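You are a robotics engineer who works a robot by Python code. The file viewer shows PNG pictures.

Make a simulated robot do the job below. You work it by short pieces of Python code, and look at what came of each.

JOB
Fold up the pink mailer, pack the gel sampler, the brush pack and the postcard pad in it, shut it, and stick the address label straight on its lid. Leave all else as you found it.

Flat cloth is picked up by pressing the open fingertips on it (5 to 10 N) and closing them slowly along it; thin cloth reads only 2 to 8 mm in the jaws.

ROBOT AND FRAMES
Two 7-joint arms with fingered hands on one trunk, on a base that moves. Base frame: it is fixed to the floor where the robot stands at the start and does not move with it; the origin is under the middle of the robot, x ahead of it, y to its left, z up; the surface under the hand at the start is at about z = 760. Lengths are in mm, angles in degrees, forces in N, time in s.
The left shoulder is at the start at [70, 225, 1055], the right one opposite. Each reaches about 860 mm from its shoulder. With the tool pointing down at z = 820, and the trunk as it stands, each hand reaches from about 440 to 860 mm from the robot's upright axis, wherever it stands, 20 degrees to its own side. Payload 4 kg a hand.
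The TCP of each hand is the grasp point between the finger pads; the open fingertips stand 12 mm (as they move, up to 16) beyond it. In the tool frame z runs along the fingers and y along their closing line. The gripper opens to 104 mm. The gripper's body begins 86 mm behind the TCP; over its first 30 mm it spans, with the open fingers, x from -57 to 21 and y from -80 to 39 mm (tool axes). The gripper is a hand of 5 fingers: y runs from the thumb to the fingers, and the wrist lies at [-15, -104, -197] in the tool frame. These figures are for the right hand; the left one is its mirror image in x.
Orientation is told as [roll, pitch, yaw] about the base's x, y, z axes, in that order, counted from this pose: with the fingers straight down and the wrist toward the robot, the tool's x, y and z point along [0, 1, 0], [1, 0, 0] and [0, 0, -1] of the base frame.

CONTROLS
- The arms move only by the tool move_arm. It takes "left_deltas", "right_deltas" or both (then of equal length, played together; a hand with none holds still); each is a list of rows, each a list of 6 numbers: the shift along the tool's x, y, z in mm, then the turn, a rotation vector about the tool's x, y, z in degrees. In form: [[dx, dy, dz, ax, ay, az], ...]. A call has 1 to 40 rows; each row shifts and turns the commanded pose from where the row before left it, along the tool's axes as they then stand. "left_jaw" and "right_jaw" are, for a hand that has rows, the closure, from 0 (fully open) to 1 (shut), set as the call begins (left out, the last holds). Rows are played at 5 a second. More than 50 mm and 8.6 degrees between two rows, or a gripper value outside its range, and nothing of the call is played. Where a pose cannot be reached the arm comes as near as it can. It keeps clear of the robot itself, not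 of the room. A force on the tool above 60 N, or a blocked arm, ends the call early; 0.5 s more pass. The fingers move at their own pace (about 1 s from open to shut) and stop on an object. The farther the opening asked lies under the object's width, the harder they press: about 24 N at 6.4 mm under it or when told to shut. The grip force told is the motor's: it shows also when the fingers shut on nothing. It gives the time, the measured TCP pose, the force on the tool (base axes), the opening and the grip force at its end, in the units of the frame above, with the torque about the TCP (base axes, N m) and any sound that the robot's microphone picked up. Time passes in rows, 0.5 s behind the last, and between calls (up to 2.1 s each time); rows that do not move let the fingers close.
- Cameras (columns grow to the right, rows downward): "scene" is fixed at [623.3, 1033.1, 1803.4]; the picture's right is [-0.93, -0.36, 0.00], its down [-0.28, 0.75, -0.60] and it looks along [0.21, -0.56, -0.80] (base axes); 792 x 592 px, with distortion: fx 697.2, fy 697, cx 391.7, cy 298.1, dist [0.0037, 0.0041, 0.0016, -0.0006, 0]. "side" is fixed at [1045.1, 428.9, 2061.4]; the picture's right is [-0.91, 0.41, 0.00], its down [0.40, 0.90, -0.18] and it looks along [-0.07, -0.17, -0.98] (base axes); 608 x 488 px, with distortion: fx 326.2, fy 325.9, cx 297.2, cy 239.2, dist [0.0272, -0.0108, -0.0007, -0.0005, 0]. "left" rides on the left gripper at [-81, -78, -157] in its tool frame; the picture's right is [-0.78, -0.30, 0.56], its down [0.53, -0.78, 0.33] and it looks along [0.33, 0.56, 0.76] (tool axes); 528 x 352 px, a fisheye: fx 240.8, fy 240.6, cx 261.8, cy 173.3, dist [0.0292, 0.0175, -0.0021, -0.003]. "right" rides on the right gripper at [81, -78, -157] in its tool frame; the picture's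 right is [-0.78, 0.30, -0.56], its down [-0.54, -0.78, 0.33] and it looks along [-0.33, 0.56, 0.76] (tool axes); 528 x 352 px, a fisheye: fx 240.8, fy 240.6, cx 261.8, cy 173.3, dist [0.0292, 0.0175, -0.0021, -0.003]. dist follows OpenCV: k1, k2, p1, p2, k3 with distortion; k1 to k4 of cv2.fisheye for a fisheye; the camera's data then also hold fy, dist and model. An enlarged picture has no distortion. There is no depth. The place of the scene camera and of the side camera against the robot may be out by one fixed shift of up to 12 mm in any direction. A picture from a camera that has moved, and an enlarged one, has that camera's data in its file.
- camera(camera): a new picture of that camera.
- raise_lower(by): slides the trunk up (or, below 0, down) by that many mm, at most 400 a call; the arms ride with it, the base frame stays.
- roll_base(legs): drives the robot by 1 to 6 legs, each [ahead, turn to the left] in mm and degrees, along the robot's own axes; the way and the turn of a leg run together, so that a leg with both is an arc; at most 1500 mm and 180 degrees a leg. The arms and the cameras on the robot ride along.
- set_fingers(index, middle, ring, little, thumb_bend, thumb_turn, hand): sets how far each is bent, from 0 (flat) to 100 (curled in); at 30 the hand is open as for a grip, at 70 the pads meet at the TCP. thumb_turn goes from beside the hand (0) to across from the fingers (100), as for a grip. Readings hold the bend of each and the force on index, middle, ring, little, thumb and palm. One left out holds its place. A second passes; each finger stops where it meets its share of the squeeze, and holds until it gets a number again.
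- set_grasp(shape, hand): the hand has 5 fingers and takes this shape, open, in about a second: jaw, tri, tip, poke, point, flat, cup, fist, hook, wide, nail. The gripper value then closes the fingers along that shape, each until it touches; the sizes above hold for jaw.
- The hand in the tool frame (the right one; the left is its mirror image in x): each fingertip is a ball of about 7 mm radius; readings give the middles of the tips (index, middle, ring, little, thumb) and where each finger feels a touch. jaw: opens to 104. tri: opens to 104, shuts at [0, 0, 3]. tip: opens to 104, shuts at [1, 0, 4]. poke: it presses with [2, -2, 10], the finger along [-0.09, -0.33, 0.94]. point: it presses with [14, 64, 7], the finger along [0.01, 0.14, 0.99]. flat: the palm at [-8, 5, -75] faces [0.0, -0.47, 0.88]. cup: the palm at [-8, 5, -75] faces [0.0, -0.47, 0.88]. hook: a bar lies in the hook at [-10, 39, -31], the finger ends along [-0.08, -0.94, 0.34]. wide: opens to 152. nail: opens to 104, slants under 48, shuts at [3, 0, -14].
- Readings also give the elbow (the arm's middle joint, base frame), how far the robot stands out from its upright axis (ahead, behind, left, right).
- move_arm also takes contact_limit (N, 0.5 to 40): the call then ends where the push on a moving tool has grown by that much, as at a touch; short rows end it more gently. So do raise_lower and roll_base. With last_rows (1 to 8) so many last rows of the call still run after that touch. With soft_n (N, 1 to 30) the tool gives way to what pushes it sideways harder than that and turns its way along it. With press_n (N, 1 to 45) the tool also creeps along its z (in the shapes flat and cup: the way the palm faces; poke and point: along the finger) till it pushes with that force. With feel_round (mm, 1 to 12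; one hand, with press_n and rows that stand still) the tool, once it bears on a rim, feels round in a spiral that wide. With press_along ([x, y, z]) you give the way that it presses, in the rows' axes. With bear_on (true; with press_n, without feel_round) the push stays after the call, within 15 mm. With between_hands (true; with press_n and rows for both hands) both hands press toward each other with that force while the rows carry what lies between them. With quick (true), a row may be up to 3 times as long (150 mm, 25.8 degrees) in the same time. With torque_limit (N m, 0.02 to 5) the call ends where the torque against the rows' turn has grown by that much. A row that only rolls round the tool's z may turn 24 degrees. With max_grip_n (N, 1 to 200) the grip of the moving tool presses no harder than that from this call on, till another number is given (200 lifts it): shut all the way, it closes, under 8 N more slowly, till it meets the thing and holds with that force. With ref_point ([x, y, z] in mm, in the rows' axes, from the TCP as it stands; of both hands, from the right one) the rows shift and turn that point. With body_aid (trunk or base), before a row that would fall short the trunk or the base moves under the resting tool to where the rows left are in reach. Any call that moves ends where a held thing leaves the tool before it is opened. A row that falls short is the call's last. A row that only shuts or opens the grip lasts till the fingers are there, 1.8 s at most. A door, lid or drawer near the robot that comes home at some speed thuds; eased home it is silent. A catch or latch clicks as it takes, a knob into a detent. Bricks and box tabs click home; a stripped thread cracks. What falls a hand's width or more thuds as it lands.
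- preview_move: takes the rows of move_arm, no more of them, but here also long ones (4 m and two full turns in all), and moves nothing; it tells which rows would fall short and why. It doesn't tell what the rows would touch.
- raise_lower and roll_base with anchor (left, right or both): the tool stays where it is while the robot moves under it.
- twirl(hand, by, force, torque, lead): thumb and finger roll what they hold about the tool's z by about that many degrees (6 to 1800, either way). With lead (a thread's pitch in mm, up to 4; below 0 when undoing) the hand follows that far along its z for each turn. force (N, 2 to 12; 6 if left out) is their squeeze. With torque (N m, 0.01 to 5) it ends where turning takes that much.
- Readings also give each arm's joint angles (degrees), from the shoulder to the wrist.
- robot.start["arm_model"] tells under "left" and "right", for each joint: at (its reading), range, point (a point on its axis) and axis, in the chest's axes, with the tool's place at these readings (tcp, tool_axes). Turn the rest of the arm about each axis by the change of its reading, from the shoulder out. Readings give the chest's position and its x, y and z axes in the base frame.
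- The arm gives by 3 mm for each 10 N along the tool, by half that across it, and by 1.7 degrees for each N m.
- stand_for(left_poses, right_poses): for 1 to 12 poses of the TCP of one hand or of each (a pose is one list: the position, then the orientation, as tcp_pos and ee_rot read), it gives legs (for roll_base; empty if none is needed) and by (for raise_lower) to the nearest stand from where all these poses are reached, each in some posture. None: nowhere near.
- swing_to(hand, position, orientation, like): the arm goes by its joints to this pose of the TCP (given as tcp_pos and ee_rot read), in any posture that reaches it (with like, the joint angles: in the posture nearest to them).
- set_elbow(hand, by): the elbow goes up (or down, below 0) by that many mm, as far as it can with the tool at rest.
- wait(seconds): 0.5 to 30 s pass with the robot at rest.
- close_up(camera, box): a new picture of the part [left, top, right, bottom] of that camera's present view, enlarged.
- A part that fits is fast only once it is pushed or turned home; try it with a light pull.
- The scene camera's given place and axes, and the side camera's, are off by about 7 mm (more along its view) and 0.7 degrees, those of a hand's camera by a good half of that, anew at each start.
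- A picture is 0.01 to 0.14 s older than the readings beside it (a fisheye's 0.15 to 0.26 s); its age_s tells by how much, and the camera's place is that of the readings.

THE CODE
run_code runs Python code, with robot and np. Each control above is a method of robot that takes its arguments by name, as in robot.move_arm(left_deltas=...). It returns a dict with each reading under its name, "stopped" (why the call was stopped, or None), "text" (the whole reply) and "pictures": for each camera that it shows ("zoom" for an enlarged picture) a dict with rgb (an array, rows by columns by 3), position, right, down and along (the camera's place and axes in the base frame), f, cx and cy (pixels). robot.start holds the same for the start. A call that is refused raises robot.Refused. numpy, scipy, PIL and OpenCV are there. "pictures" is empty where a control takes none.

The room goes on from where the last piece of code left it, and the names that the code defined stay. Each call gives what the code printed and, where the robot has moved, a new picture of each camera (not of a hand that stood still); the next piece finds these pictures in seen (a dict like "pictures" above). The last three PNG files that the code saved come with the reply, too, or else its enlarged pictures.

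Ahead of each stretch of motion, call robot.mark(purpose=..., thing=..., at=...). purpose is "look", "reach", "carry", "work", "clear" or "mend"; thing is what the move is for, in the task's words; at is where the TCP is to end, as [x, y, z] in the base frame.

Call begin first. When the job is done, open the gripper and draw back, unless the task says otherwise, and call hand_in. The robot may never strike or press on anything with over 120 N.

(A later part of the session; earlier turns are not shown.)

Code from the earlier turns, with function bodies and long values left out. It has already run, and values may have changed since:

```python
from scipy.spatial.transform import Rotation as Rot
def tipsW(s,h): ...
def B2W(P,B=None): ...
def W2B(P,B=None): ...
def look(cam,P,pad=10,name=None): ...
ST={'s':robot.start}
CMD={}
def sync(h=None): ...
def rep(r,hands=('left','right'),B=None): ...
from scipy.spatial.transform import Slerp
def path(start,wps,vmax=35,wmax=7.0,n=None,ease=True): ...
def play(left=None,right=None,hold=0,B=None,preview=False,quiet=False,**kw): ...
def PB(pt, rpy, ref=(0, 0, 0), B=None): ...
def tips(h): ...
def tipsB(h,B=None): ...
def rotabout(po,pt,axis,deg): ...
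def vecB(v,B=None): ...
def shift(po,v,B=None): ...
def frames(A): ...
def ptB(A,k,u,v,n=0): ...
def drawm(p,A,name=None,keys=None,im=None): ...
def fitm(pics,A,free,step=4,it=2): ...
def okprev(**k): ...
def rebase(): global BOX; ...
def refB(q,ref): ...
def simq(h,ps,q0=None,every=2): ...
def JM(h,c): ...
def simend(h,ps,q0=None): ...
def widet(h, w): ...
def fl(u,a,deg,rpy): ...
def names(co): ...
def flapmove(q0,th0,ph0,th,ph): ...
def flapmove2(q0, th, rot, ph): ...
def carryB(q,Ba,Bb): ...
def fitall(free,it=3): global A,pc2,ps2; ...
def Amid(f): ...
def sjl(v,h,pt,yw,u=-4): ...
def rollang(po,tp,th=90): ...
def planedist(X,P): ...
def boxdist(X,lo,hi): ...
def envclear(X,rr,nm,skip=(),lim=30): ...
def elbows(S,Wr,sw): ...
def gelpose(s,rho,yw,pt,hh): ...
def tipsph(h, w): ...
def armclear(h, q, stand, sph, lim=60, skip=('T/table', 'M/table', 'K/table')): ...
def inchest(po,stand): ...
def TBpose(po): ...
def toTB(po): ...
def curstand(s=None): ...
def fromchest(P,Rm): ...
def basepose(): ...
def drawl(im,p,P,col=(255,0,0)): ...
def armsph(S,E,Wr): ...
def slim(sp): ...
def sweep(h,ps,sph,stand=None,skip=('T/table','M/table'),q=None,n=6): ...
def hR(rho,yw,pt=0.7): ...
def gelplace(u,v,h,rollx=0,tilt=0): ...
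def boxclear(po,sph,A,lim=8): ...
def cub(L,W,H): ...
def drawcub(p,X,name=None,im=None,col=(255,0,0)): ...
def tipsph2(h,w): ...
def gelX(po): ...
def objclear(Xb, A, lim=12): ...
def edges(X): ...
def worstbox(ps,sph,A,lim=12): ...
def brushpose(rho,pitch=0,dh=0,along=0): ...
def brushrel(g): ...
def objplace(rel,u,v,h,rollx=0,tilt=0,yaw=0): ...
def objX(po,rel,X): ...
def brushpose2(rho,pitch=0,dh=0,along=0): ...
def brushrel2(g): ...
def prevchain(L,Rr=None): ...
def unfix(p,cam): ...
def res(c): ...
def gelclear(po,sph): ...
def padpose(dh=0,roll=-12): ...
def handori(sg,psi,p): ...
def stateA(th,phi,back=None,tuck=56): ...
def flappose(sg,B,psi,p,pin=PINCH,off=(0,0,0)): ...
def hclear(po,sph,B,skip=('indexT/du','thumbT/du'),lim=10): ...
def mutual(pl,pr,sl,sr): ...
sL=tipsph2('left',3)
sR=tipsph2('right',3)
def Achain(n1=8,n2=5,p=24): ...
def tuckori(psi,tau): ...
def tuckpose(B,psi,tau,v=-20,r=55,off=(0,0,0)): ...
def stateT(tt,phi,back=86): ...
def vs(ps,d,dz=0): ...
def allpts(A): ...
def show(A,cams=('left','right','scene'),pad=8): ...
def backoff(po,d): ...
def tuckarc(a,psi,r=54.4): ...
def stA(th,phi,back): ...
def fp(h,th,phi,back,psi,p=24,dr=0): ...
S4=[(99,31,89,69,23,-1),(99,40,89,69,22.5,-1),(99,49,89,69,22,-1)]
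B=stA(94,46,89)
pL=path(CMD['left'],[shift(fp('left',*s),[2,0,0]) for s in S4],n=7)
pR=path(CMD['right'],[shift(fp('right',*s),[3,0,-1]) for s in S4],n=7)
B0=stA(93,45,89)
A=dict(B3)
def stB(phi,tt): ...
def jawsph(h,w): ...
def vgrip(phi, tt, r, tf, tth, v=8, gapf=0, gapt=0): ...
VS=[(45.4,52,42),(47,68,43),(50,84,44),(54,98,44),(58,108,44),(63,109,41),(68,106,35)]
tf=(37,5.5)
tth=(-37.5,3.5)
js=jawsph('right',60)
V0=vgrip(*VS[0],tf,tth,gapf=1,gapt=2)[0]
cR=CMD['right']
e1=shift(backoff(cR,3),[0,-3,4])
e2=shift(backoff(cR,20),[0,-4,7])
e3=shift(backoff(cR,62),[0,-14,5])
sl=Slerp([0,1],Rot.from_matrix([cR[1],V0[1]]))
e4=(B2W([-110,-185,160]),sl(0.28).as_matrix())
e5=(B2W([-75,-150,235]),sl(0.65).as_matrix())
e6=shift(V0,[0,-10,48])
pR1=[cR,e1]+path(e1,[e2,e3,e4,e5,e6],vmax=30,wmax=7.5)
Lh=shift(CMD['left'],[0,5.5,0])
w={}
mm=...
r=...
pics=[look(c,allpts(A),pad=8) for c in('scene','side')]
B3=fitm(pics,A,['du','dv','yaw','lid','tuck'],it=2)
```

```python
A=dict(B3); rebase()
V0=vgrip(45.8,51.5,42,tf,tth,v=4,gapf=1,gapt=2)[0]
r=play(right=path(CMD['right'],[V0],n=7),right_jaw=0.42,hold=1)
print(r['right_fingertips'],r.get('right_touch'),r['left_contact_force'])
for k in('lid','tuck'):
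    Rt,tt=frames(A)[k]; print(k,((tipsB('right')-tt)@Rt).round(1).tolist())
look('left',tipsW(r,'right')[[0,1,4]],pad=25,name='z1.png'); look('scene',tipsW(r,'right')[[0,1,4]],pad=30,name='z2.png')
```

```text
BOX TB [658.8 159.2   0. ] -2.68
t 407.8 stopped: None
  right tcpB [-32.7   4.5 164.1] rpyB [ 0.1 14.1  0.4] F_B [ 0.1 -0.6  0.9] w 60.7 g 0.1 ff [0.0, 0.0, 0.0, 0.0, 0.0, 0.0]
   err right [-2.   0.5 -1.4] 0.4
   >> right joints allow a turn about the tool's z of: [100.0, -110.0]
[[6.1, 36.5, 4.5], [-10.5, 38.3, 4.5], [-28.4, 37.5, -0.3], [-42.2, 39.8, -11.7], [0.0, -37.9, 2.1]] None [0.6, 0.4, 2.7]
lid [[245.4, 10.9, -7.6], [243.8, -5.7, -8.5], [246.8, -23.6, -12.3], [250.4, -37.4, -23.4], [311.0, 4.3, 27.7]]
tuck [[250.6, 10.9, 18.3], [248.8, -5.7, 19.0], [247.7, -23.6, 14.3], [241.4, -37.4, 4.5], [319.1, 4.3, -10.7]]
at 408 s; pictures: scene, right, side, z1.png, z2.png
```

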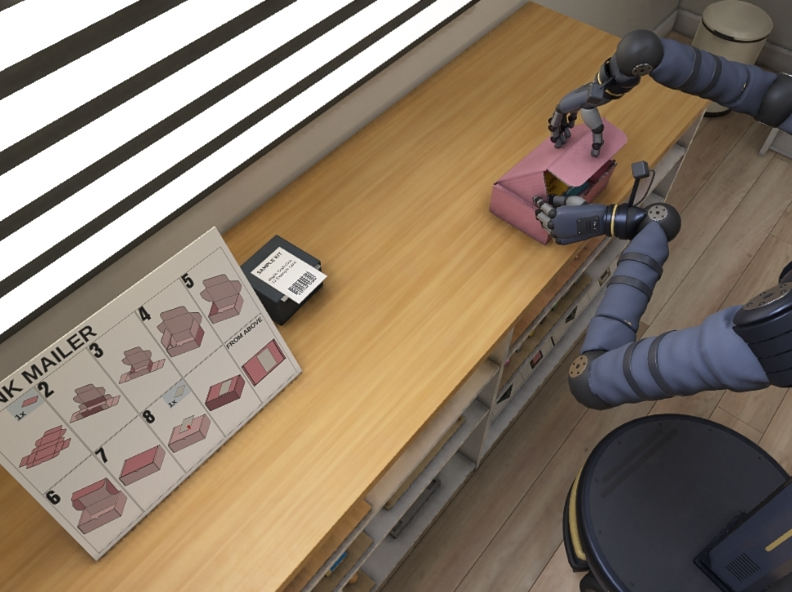

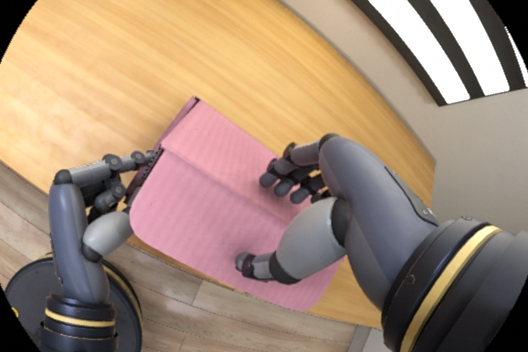

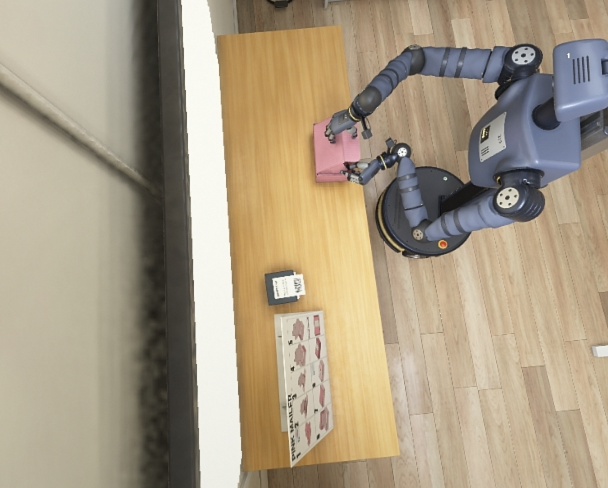

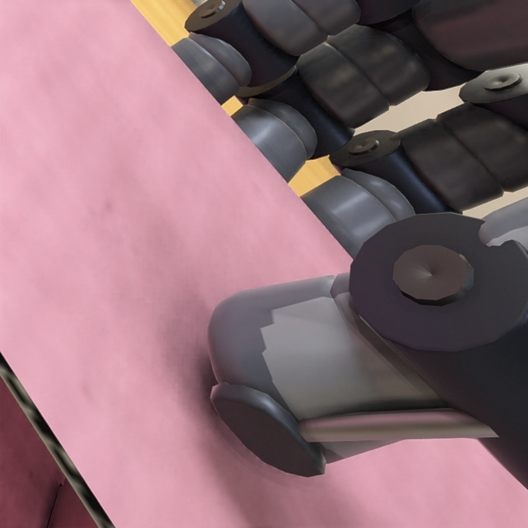

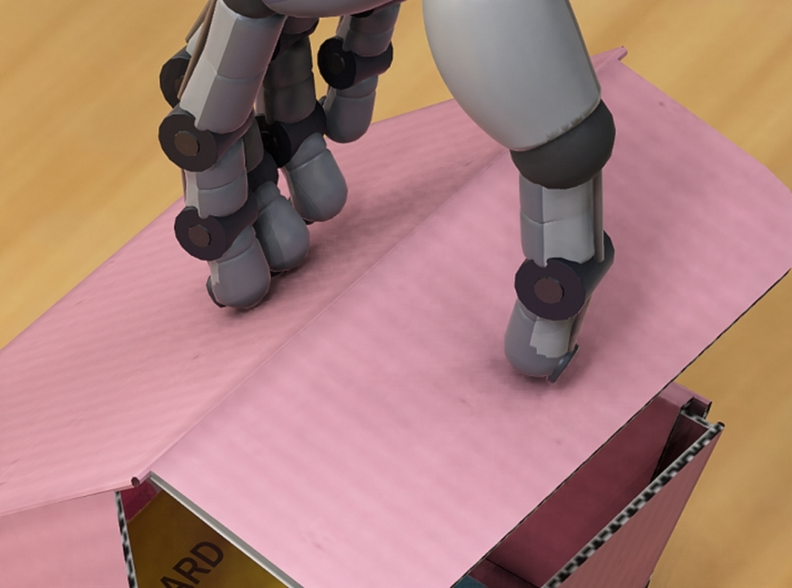

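```python
cL=CMD['left']
e1=shift(backoff(cL,3),[0,1,4]); e2=shift(backoff(cL,20),[0,1,7]); e3=shift(backoff(cL,62),[0,12,5])
Lside=PB((-75,225,120),handori(1,22,22))
pL=[cL,e1]+path(e1,[e2,e3,Lside],vmax=28,wmax=7)
w={}; mm=999
for po in pL[2:]:
    for k,v in hclear(po,tipsph2('left',26),A,skip=(),lim=12).items(): w[k]=min(w.get(k,99),v)
    mm=min(mm,mutual(po,CMD['right'],tipsph2('left',26),js)[0])
print(len(pL),w,mm,simend('left',pL)); okprev(left=pL)
robot.mark(purpose='clear',thing="mailer's left dust flap",at=Lside[0].round().tolist())
r=play(left=pL,left_jaw=0.75); rep(r,('right',))
pics=[look(c,allpts(A),pad=8) for c in('scene','side','left')]
B3=fitm(pics,A,['du','dv','yaw','lid','tuck'],it=2); pv=show(B3,('left','side','scene'))
```

```text
14 {'thumbT/duL': 4, 'thumbD/duL': 8} 79 (True, 7, [23, 70, -55, 128, -19, -35, 160])
t 411.9 stopped: None
  left tcpB [-76.4 225.8 119. ] rpyB [-68.    0.   22.3] F_B [ 0.4  0.1 -0.5] w 25.5 g 0.0 ff [0.0, 0.0, 0.0, 0.0, 0.0, 0.1]
   err left [-1.4  0.8 -1. ] 0.3
   >> left joints allow a turn about the tool's z of: [360.0, -120.0]
t 411.9 stopped: None
  right tcpB [-31.5   5.  164.1] rpyB [ 0.1 14.   0.5] F_B [1.1 1.1 2.2] w 60.4 g 0.1 ff [0.0, 1.7, 0.1, 0.0, 0.1, 0.0]
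{'pitch': 0.0, 'dh': 0.0, 'du': -0.6, 'front': 85.7, 'dv': -0.5, 'yaw': -0.1, 'back': 89.0, 'lid': 46.2, 'outL': 90.0, 'outR': 90.0, 'duR': 90.0, 'feR': 89.0, 'beR': 89.0, 'spR': 90.0, 'inR': 88.0, 'beL': 90.0, 'feL': 90.0, 'roll': 0.0, 'spL': 90.0, 'inL': 89.0, 'tuck': 52.1, 'duL': 90.0}
at 412 s; pictures: scene, left, side, z1.png, z2.png, z3.png
```

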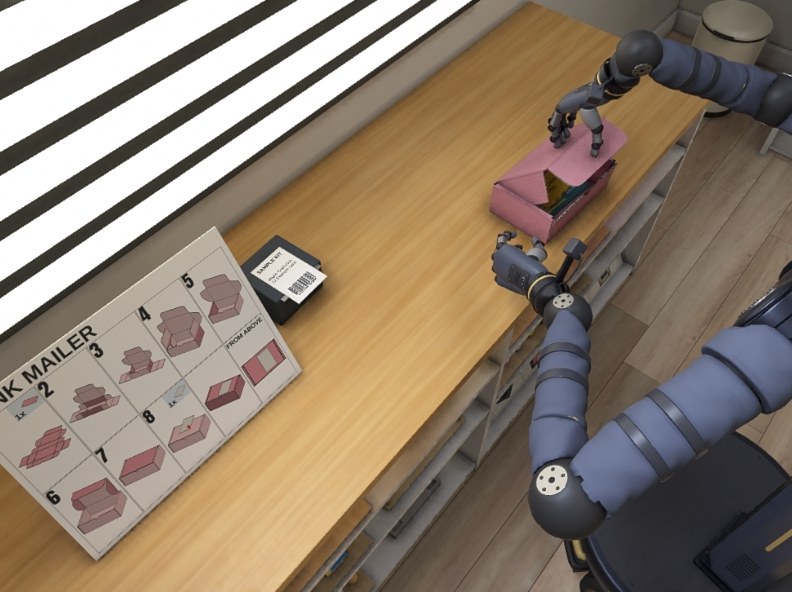

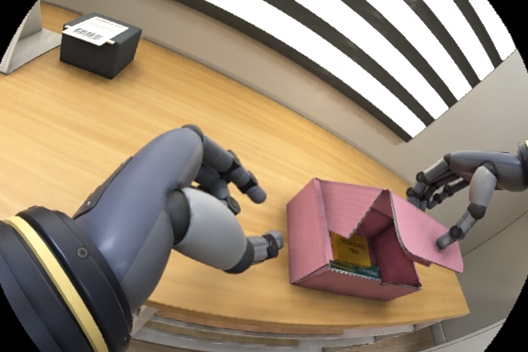

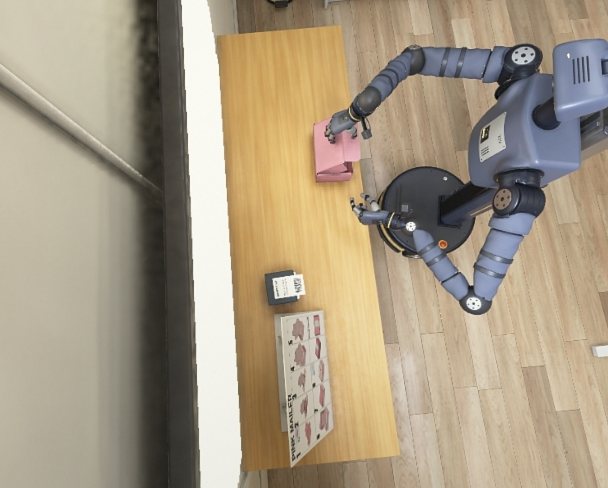

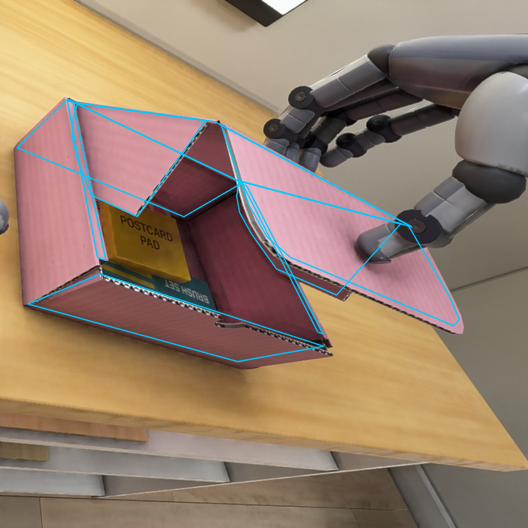

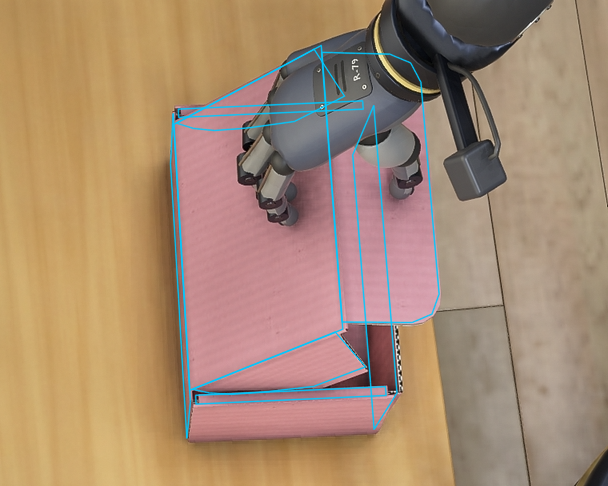

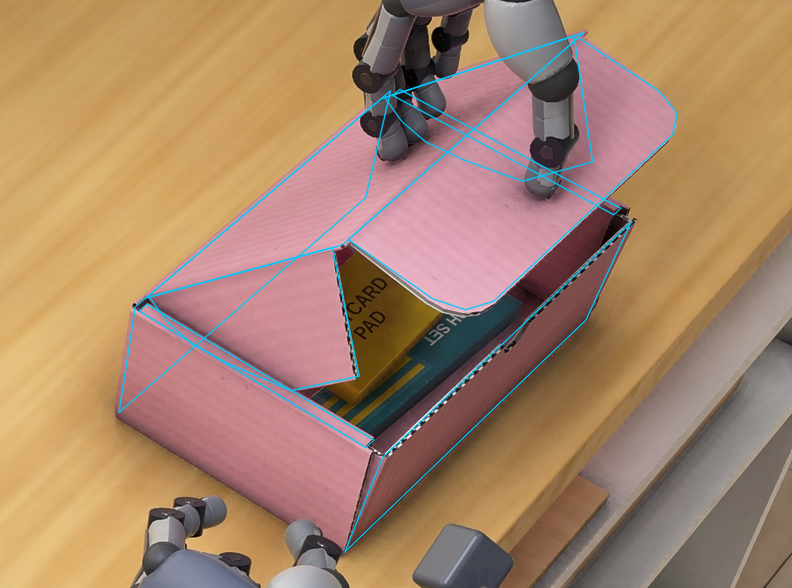

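```python
A=dict(B3); rebase(); tf=(37.6,4.5); tth=(-37.9,2.1)
VS=[(47,68,44),(50,84,45),(53.5,98,45),(57,108,45)]
pR=path(CMD['right'],[vgrip(*s,tf,tth,v=4)[0] for s in VS],vmax=9,wmax=4.5); print(len(pR)); okprev(right=pR)
robot.mark(purpose='work',thing="mailer's lid and tuck flap",at=pR[-1][0].round().tolist())
r=play(right=pR); print(r['right_fingertips'],r.get('right_touch'))
B0=stB(57,108); pics=[look(c,allpts(B0),pad=8) for c in('scene','side','left')]
B3=fitm(pics,B0,['du','dv','yaw','lid'],it=2); pv=show(B3,('left','side','scene'))
for k in('lid','tuck'):
    Rt,tt=frames(B3)[k]; print(k,((tipsB('right')-tt)@Rt).round(1).tolist())
```

```text
BOX TB [658.1 158.7   0. ] -2.79
10
t 414.4 stopped: None
  right tcpB [-26.2   5.  116.5] rpyB [  0.1 -14.5   0.1] F_B [-1.7  0.7  4.5] w 60.1 g 4.7 ff [1.9, 2.6, 0.2, 0.0, 3.2, 0.0]
   err right [-1.2  1.   0.7] 0.4
   >> right joints allow a turn about the tool's z of: [120.0, -210.0]
[[5.7, 35.7, 3.8], [-11.3, 36.7, 3.7], [-28.3, 32.6, -0.4], [-41.9, 34.8, -12.1], [0.0, -37.9, 2.1]] [[6.3, 32.8, 7.9], [-11.0, 36.2, 11.0], None, None, [-0.2, -32.9, 7.1]]
{'pitch': 0.0, 'dh': 0.0, 'du': 10.4, 'front': 85.7, 'dv': -0.5, 'yaw': -0.7, 'back': 89.0, 'lid': 61.3, 'outL': 90.0, 'outR': 90.0, 'duR': 90.0, 'feR': 89.0, 'beR': 89.0, 'spR': 90.0, 'inR': 88.0, 'beL': 90.0, 'feL': 90.0, 'roll': 0.0, 'spL': 90.0, 'inL': 89.0, 'tuck': 108.0, 'duL': 90.0}
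lid [[228.2, 11.3, -6.7], [227.3, -5.7, -7.6], [232.9, -22.8, -7.8], [239.2, -36.4, -17.8], [282.1, 4.5, 43.3]]
tuck [[283.1, 11.3, 46.6], [282.5, -5.7, 47.7], [280.6, -22.8, 42.5], [269.1, -36.4, 39.5], [314.0, 4.5, -20.1]]
at 414 s; pictures: scene, right, side, z1.png, z2.png, z3.png
```

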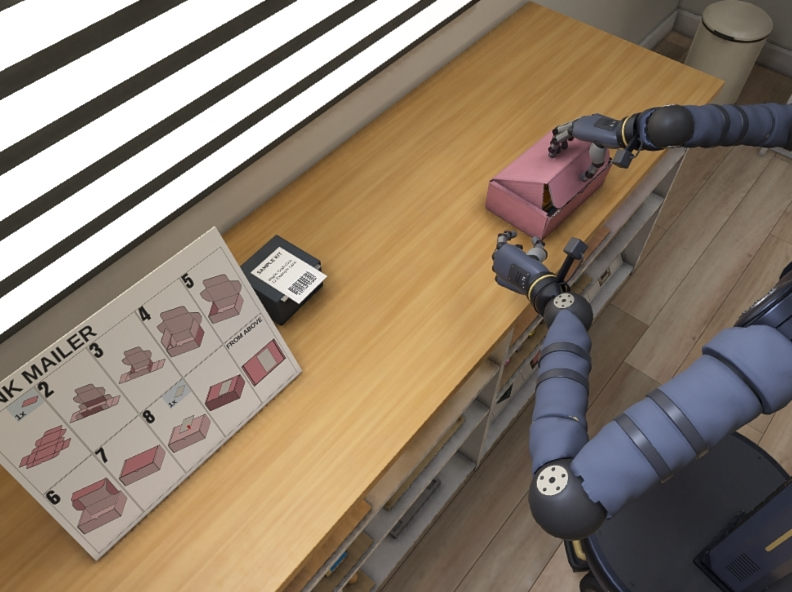

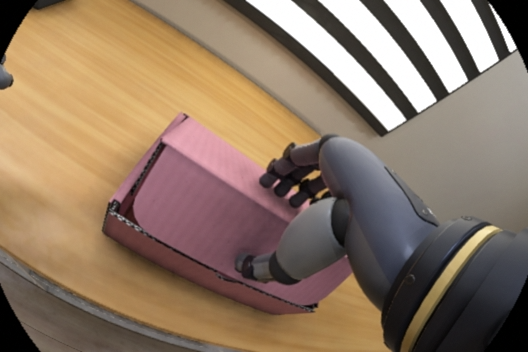

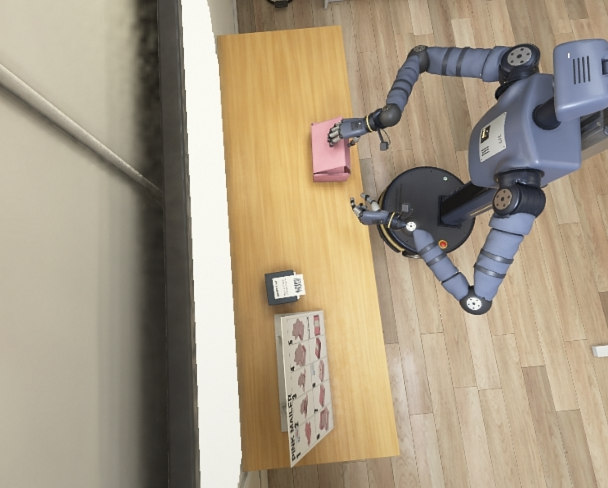

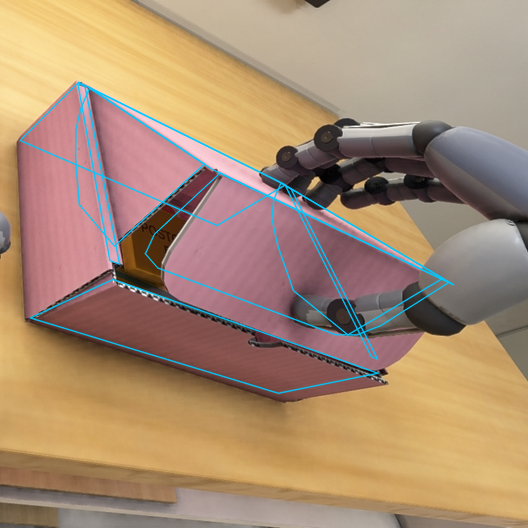

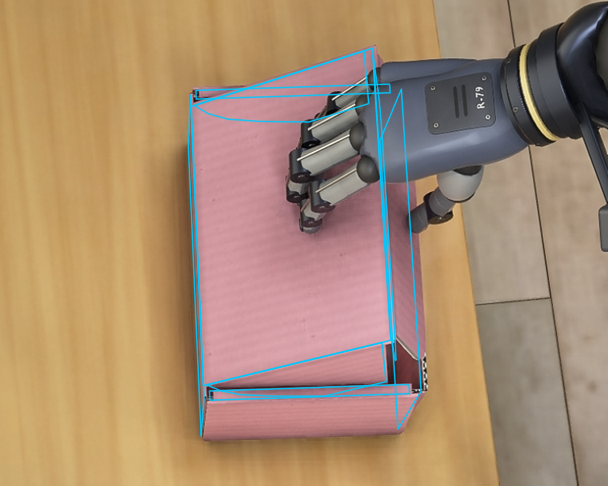

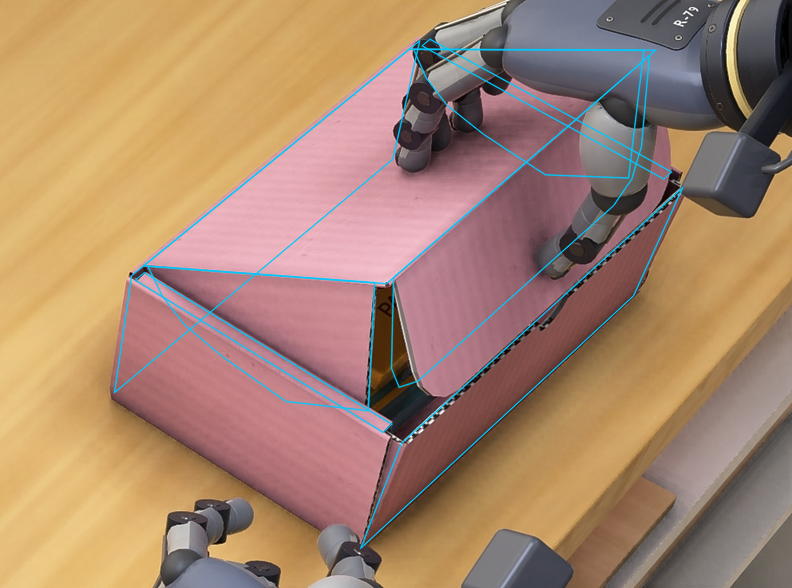

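```python
A=dict(B3); rebase(); A['tuck']=91
Pz=B2W([[-90,110,55],[-40,110,145],[-90,20,55],[-40,20,145]])
for c,n in(('left','z1.png'),('scene','z2.png'),('right','z3.png')):
    p=look(c,Pz,pad=6); drawm(p,A,n,keys=('front','tuck','spL','duL')); globals()['pz_'+c]=p
print(ST['s']['right_bend'], ptB(A,'tuck',342,0), ptB(A,'front',-140,0))
for tt in (91,97,104,110):
    B=dict(A);B['tuck']=tt; Rt,t_=frames(B)['tuck']; print(tt,((tipsB('right')[4]-t_)@Rt).round(1),ptB(B,'tuck',342,0))
```

```text
BOX TB [668.4 157.6   0. ] -3.54
[47.0, 47.0, 50.0, 51.0, 47.0, 100.0] [-77.4   0.   80.3] [-74.3   0.   71.8]
91 [318.2   4.5  -7.8] [-77.4   0.   80.3]
97 [317.1   4.5 -12.3] [-71.1   0.   77.3]
104 [315.3   4.5 -17.3] [-63.3   0.   74.6]
110 [313.3   4.5 -21.4] [-56.5   0.   73.1]
at 414 s; pictures: z1.png, z2.png, z3.png
```

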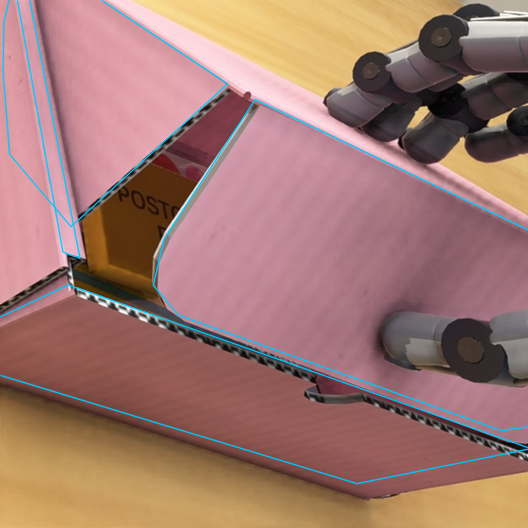

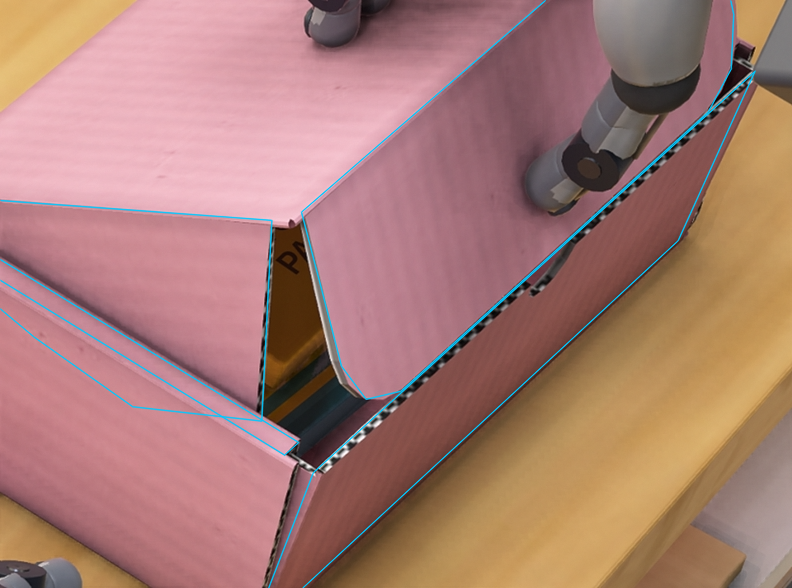

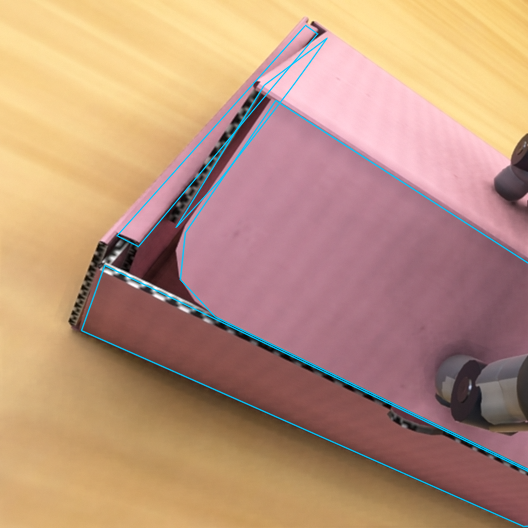

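```python
r=rep(robot.set_fingers(hand='right',thumb_bend=57),('right',)); print(r['right_bend'],r['right_fingertips'],r.get('right_touch'))
B0=dict(A);B0['tuck']=108; pics=[look(c,allpts(B0),pad=8) for c in('scene','side','left')]
B3=fitm(pics,B0,['du','dv','yaw','lid'],it=2)
for tt in (97,104,110):
    B=dict(B3);B['tuck']=tt; Rt,t_=frames(B)['tuck']; print(tt,((tipsB('right')[4]-t_)@Rt).round(1),ptB(B,'tuck',342,0))
for c,n in(('left','z1.png'),('scene','z2.png'),('right','z3.png')):
    p=look(c,Pz,pad=6); drawm(p,B3,n,keys=('front','tuck','spL','duL'))
```

```text
t 415.3 stopped: None
  right tcpB [-36.7   4.9 116.3] rpyB [  0.  -14.4   0.9] F_B [-1.5 -0.3  5.1] w 53.6 g 4.3 ff [1.9, 2.5, 0.5, 0.1, 3.5, 0.1]
   left_mean force [0.23, 0.0, 0.24]
   right_mean force [-1.8, 0.67, 4.27]
[47.0, 47.0, 51.0, 51.0, 55.0, 100.0] [[5.7, 35.7, 3.8], [-11.3, 36.7, 3.7], [-28.3, 32.6, -0.4], [-42.0, 33.6, -11.5], [1.0, -31.9, 3.7]] [[5.9, 32.9, 7.7], [-11.3, 35.6, 11.5], [-27.8, 29.6, 4.2], None, [0.7, -26.9, 7.0]]
{'pitch': 0.0, 'dh': 0.0, 'du': 0.1, 'front': 85.7, 'dv': 0.3, 'yaw': -0.0, 'back': 89.0, 'lid': 61.5, 'outL': 90.0, 'outR': 90.0, 'duR': 90.0, 'feR': 89.0, 'beR': 89.0, 'spR': 90.0, 'inR': 88.0, 'beL': 90.0, 'feL': 90.0, 'roll': 0.0, 'spL': 90.0, 'inL': 89.0, 'tuck': 108.0, 'duL': 90.0}
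97 [314.5   5.1  -6.8] [-70.9   0.3  76.8]
104 [313.4   5.1 -11.5] [-63.2   0.3  74.1]
110 [312.    5.1 -15.5] [-56.4   0.3  72.6]
at 415 s; pictures: scene, right, side, z1.png, z2.png, z3.png
```

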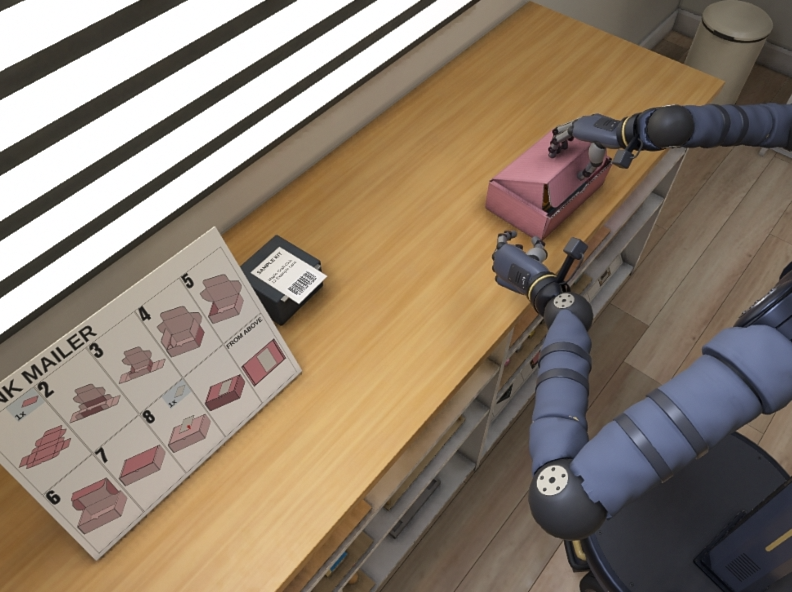

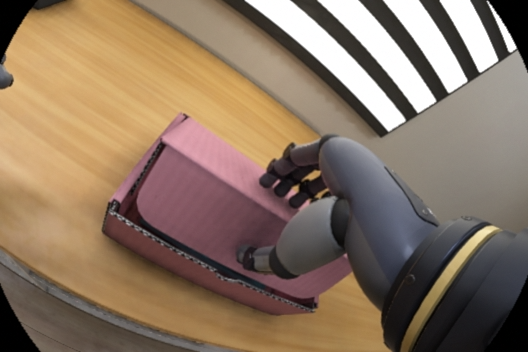

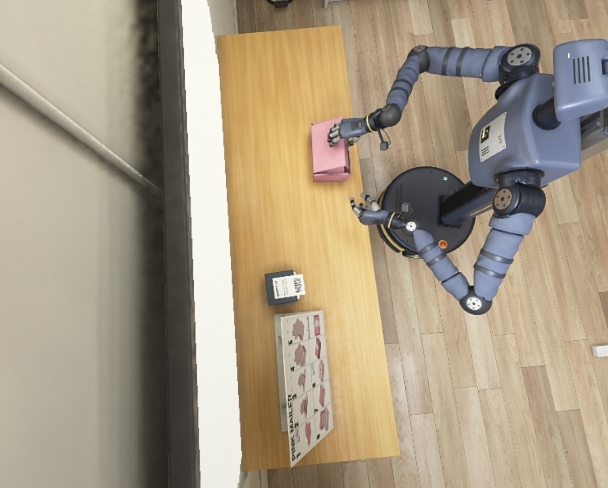

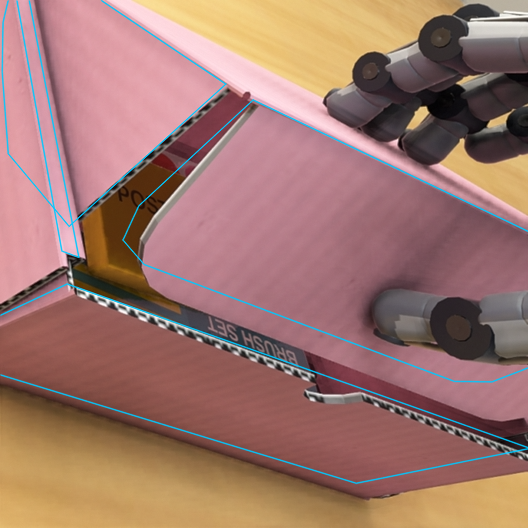

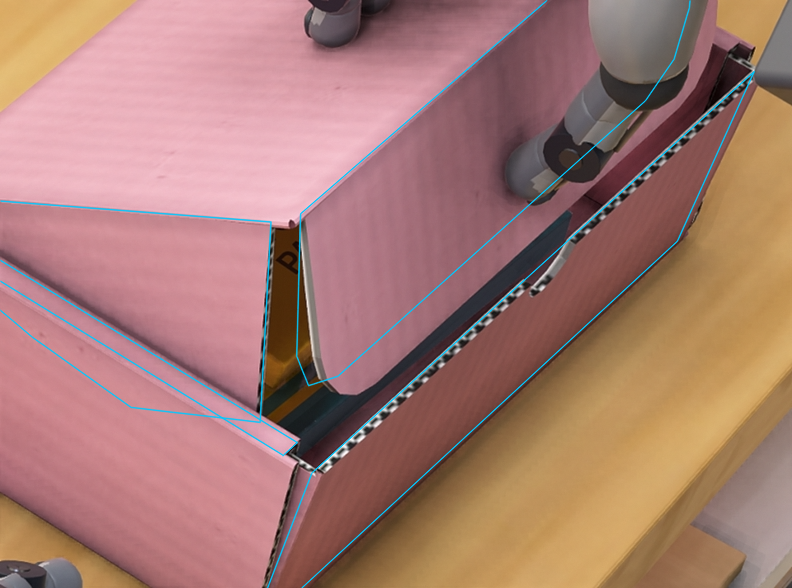

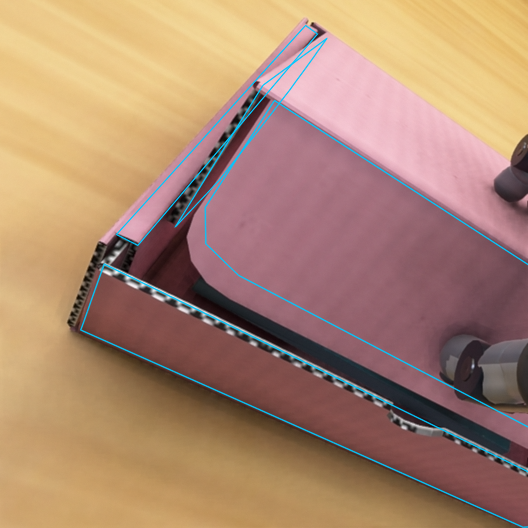

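```python
A=dict(B3); A['tuck']=99; rebase()
Hg=B2W(ptB(A,'lid',141.5,0)); ax=vecB([0,-1,0])
pR=[rotabout(CMD['right'],Hg,ax,d) for d in (1.5,3.8,6.2,8.5)]
B0=dict(A);B0['lid']+=8.5; print(ptB(B0,'tuck',342,0),refB(pR[-1],tips('right')[4]))
r=play(right=pR,contact_limit=6); print(r['right_fingertips'],r.get('right_touch'))
pics=[look(c,allpts(B0),pad=8) for c in('scene','side','left')]
B3=fitm(pics,B0,['du','dv','yaw','lid'],it=2)
for c,n in(('left','z1.png'),('scene','z2.png'),('right','z3.png')):
    p=look(c,B2W([[-90,110,45],[-40,110,135],[-90,-100,45],[-40,-100,135]]),pad=6,name=n)
```

```text
BOX TB [668.6 157.9   0. ] -3.58
[-67.8   0.   55.3] [-68.8   4.4  83.9]
t 416.5 stopped: None
  right tcpB [-41.6   4.5  99. ] rpyB [ -0.1 -23.1   1.3] F_B [-1.   1.2  3.6] w 53.8 g 4.1 ff [1.7, 1.8, 0.4, 0.0, 3.6, 0.0]
   err right [-0.8  0.7 -0.6] 0.7
   >> right joints allow a turn about the tool's z of: [80.0, -230.0]
[[6.5, 37.2, 2.9], [-11.3, 36.7, 3.7], [-28.3, 32.6, -0.4], [-42.0, 33.6, -11.5], [0.6, -32.5, 3.4]] [[6.0, 33.5, 8.0], [-10.4, 35.2, 10.5], [-27.7, 28.4, 4.1], None, [1.1, -27.3, 6.7]]
{'pitch': 0.0, 'dh': 0.0, 'du': 0.6, 'front': 85.7, 'dv': -0.4, 'yaw': 0.1, 'back': 89.0, 'lid': 69.3, 'outL': 90.0, 'outR': 90.0, 'duR': 90.0, 'feR': 89.0, 'beR': 89.0, 'spR': 90.0, 'inR': 88.0, 'beL': 90.0, 'feL': 90.0, 'roll': 0.0, 'spL': 90.0, 'inL': 89.0, 'tuck': 99.0, 'duL': 90.0}
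at 417 s; pictures: scene, right, side, z1.png, z2.png, z3.png
```

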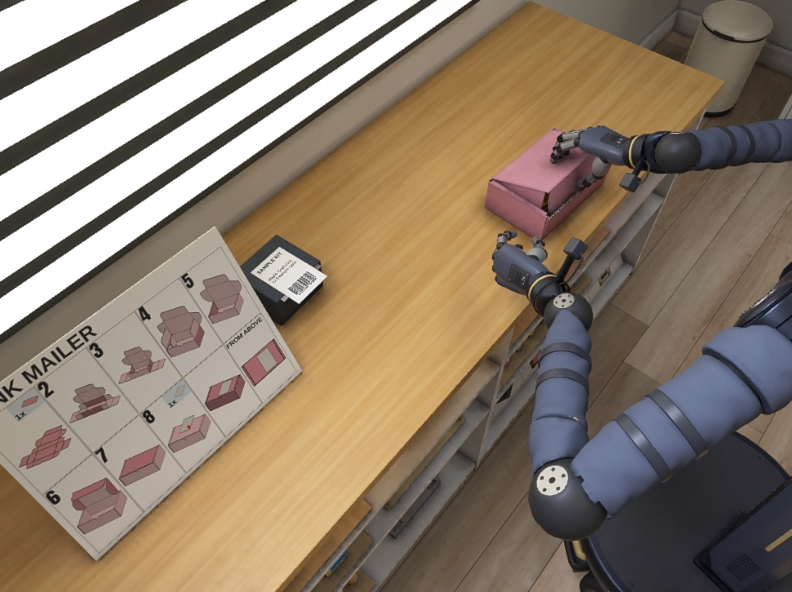

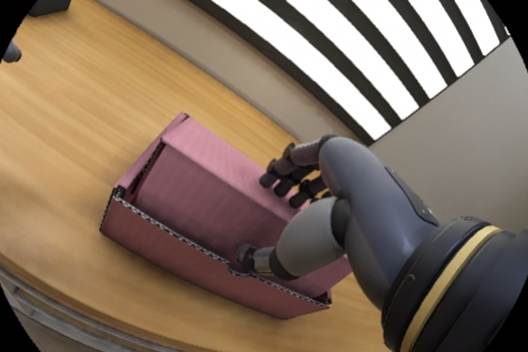

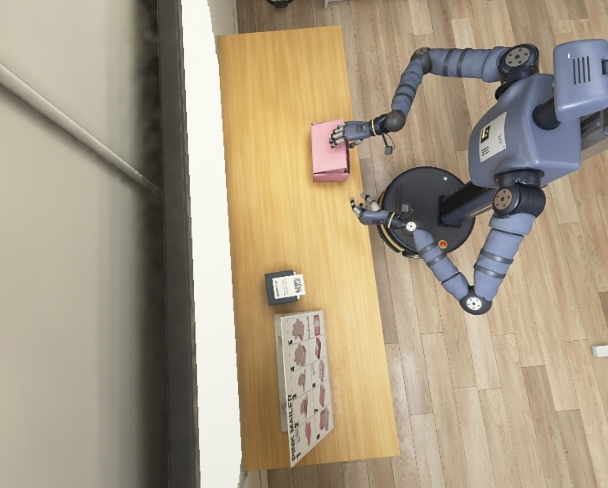

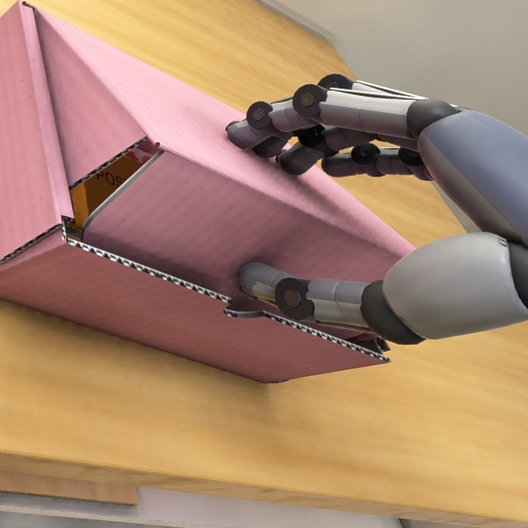

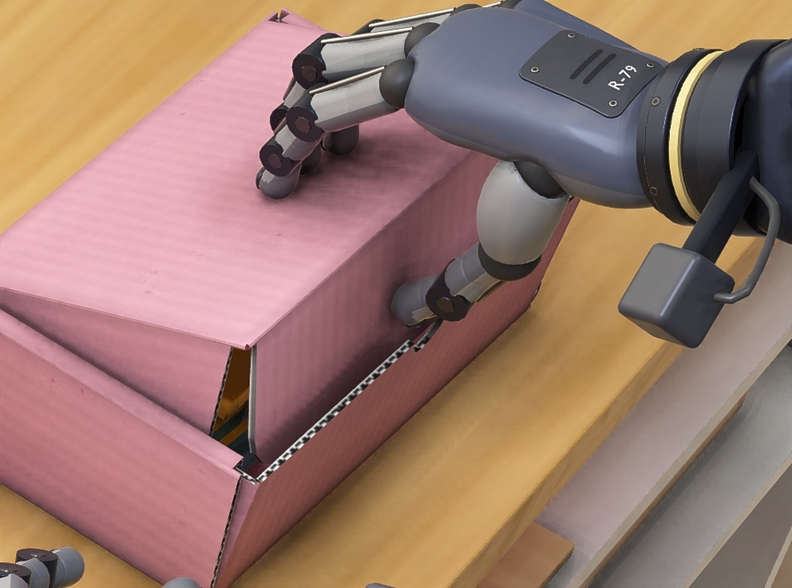

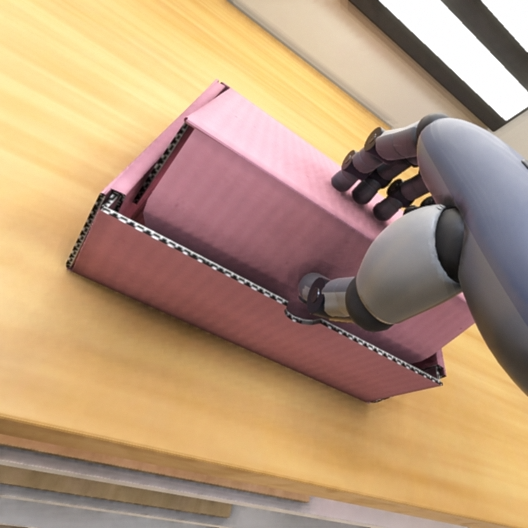

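```python
A=dict(B3); rebase()
t_=tips('right'); FT=(t_[0]+t_[1])/2; Rt,tt=frames(A)['lid']; x=(refB(CMD['right'],FT)-tt)@Rt; print(FT,x)
def lidpress(phi,ang,s=x[0],v=x[1],n=x[2]):
    return PB(ptB(stB(phi,95),'lid',s,v,n),tuckori(ang,0),FT)
ph=A['lid']-1
SS=[(ph+1,14),(ph+3,5),(ph+7,-3),(ph+13,-7),(88,-8)]
for a,b in SS:
    po=lidpress(a,b); print(round(a),b,refB(po,t_[4]).round(),hclear(po,jawsph('right',54),stB(a,93),skip=('T/lid','D/lid')))
pR=path(CMD['right'],[lidpress(a,b) for a,b in SS],vmax=8,wmax=6); print(len(pR)); okprev(right=pR)
r=play(right=pR,contact_limit=10); print(r['right_fingertips'],r.get('right_touch'))
for c,n in(('left','z1.png'),('scene','z2.png'),('side','z3.png')):
    p=look(c,B2W([[-90,120,0],[80,120,90],[-90,-120,0],[80,-120,90]]),pad=8,name=n)
```

```text
BOX TB [669.2 157.5   0. ] -3.52
[-2.4 37.   3.3] [226.7   2.2  -6.7]
69 14 [-74.   5.  92.] {'thumbT/tuck': 4}
71 5 [-77.   5. 101.] {}
75 -3 [-79.   5. 105.] {}
81 -7 [-81.   5. 101.] {}
88 -8 [-83.   5.  92.] {}
9
t 418.7 stopped: stopped in row 8 (right hand): the held thing left the tool; the commanded pose is now the measured one
  right tcpB [-47.6   5.1 101.1] rpyB [0.1 5.3 0.5] F_B [ 0.7 -0.5  0. ] w 41.2 g 0.1 ff [0.0, 0.0, 0.1, 0.1, 0.0, 0.1]
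   err right [ 2.6  0.5 10.1] 2.7
   >> right joints allow a turn about the tool's z of: [120.0, -130.0]
   >> stopped in row 8 (right hand): the held thing left the tool; the commanded pose is now the measured one
[[6.5, 37.2, 2.9], [-9.9, 34.7, 3.8], [-27.9, 32.2, 0.0], [-42.0, 33.6, -11.5], [1.6, -19.7, 2.4]] None
at 419 s; pictures: scene, right, side, z1.png, z2.png, z3.png
```

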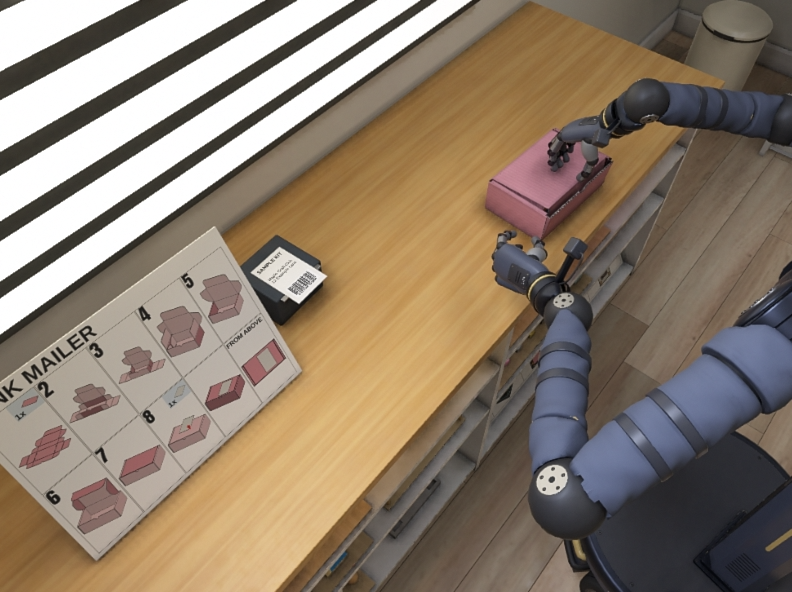

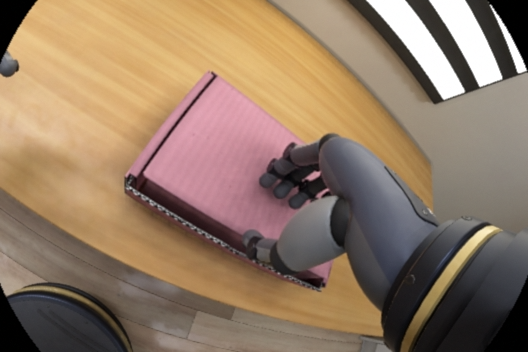

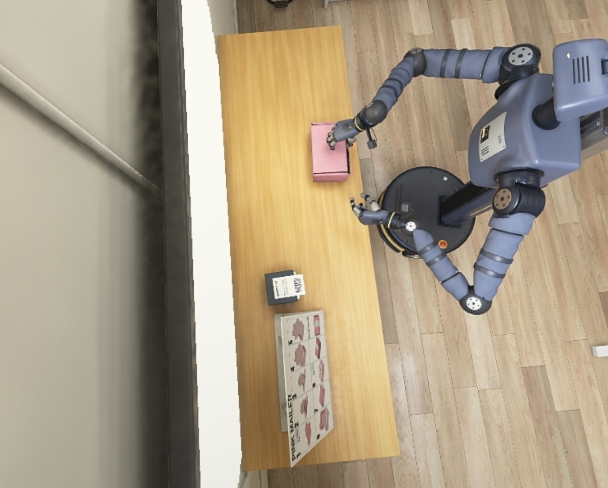

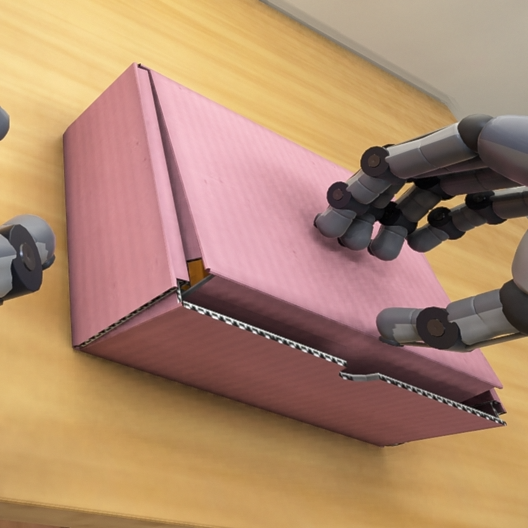

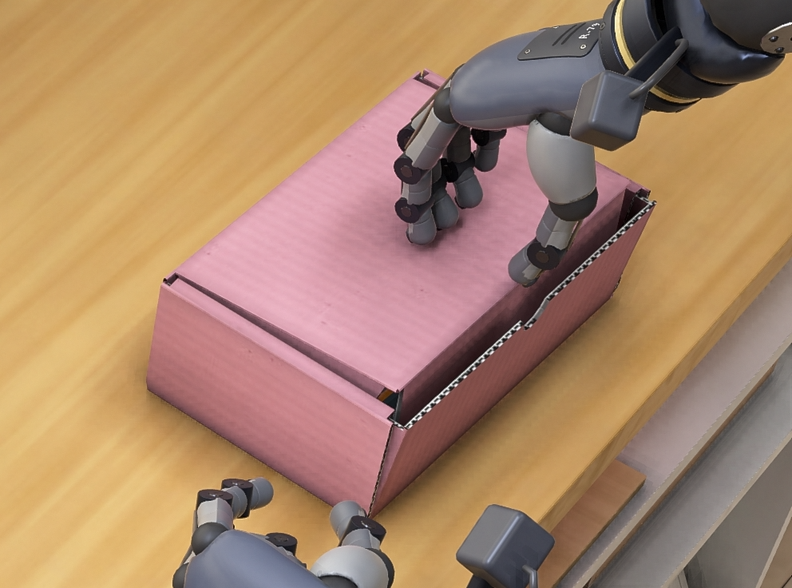

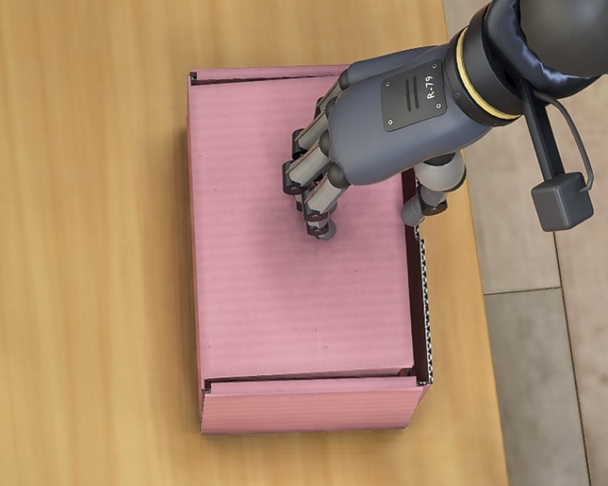

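```python
sync('right'); t_=tips('right'); FT=(t_[0]+t_[1])/2; print(refB(CMD['right'],FT))
def toppress(u,v,h,ang=-8): return PB((u,v,h),tuckori(ang,0),FT)
pR=path(CMD['right'],[toppress(-21,2,93),toppress(-24,2,85),toppress(-24,2,74)],n=7,ease=False)
r=play(right=pR,contact_limit=9); print(r['right_fingertips'],r.get('right_touch'),tipsB('right'))
for c,n in(('left','z1.png'),('scene','z2.png'),('side','z3.png')):
    p=look(c,B2W([[-90,120,0],[80,120,90],[-90,-120,0],[80,-120,90]]),pad=8,name=n)
```

```text
[-12.1   3.8  94.4]
t 420.9 stopped: stopped in row 7 (right hand): the force on the tool changed by as much as was asked; the commanded pose now lies on the row's line, as far along as the tool got
  right tcpB [-57.6   3.3  89.8] rpyB [0.3 7.6 0. ] F_B [0.7 0.5 2.4] w 41.6 g 0.9 ff [1.7, 0.0, 0.1, 0.0, 0.0, 0.0]
   err right [ 1.5 -0.4  7.5] 0.5
   >> right joints allow a turn about the tool's z of: [120.0, -130.0]
   >> stopped in row 7 (right hand): the force on the tool changed by as much as was asked; the commanded pose now lies on the row's line, as far along as the tool got
[[6.5, 37.2, 2.9], [-9.9, 34.7, 3.8], [-27.9, 32.2, 0.0], [-42.0, 33.6, -11.5], [1.6, -18.9, 1.9]] [[10.3, 40.2, 11.8], None, None, None, None] [[-21.1   9.9  82. ]
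 [-23.7  -6.5  81.4]
 [-25.7 -24.6  85.4]
 [-22.8 -38.7  96.5]
 [-76.6   4.9  90.4]]
at 421 s; pictures: scene, right, side, z1.png, z2.png, z3.png
```

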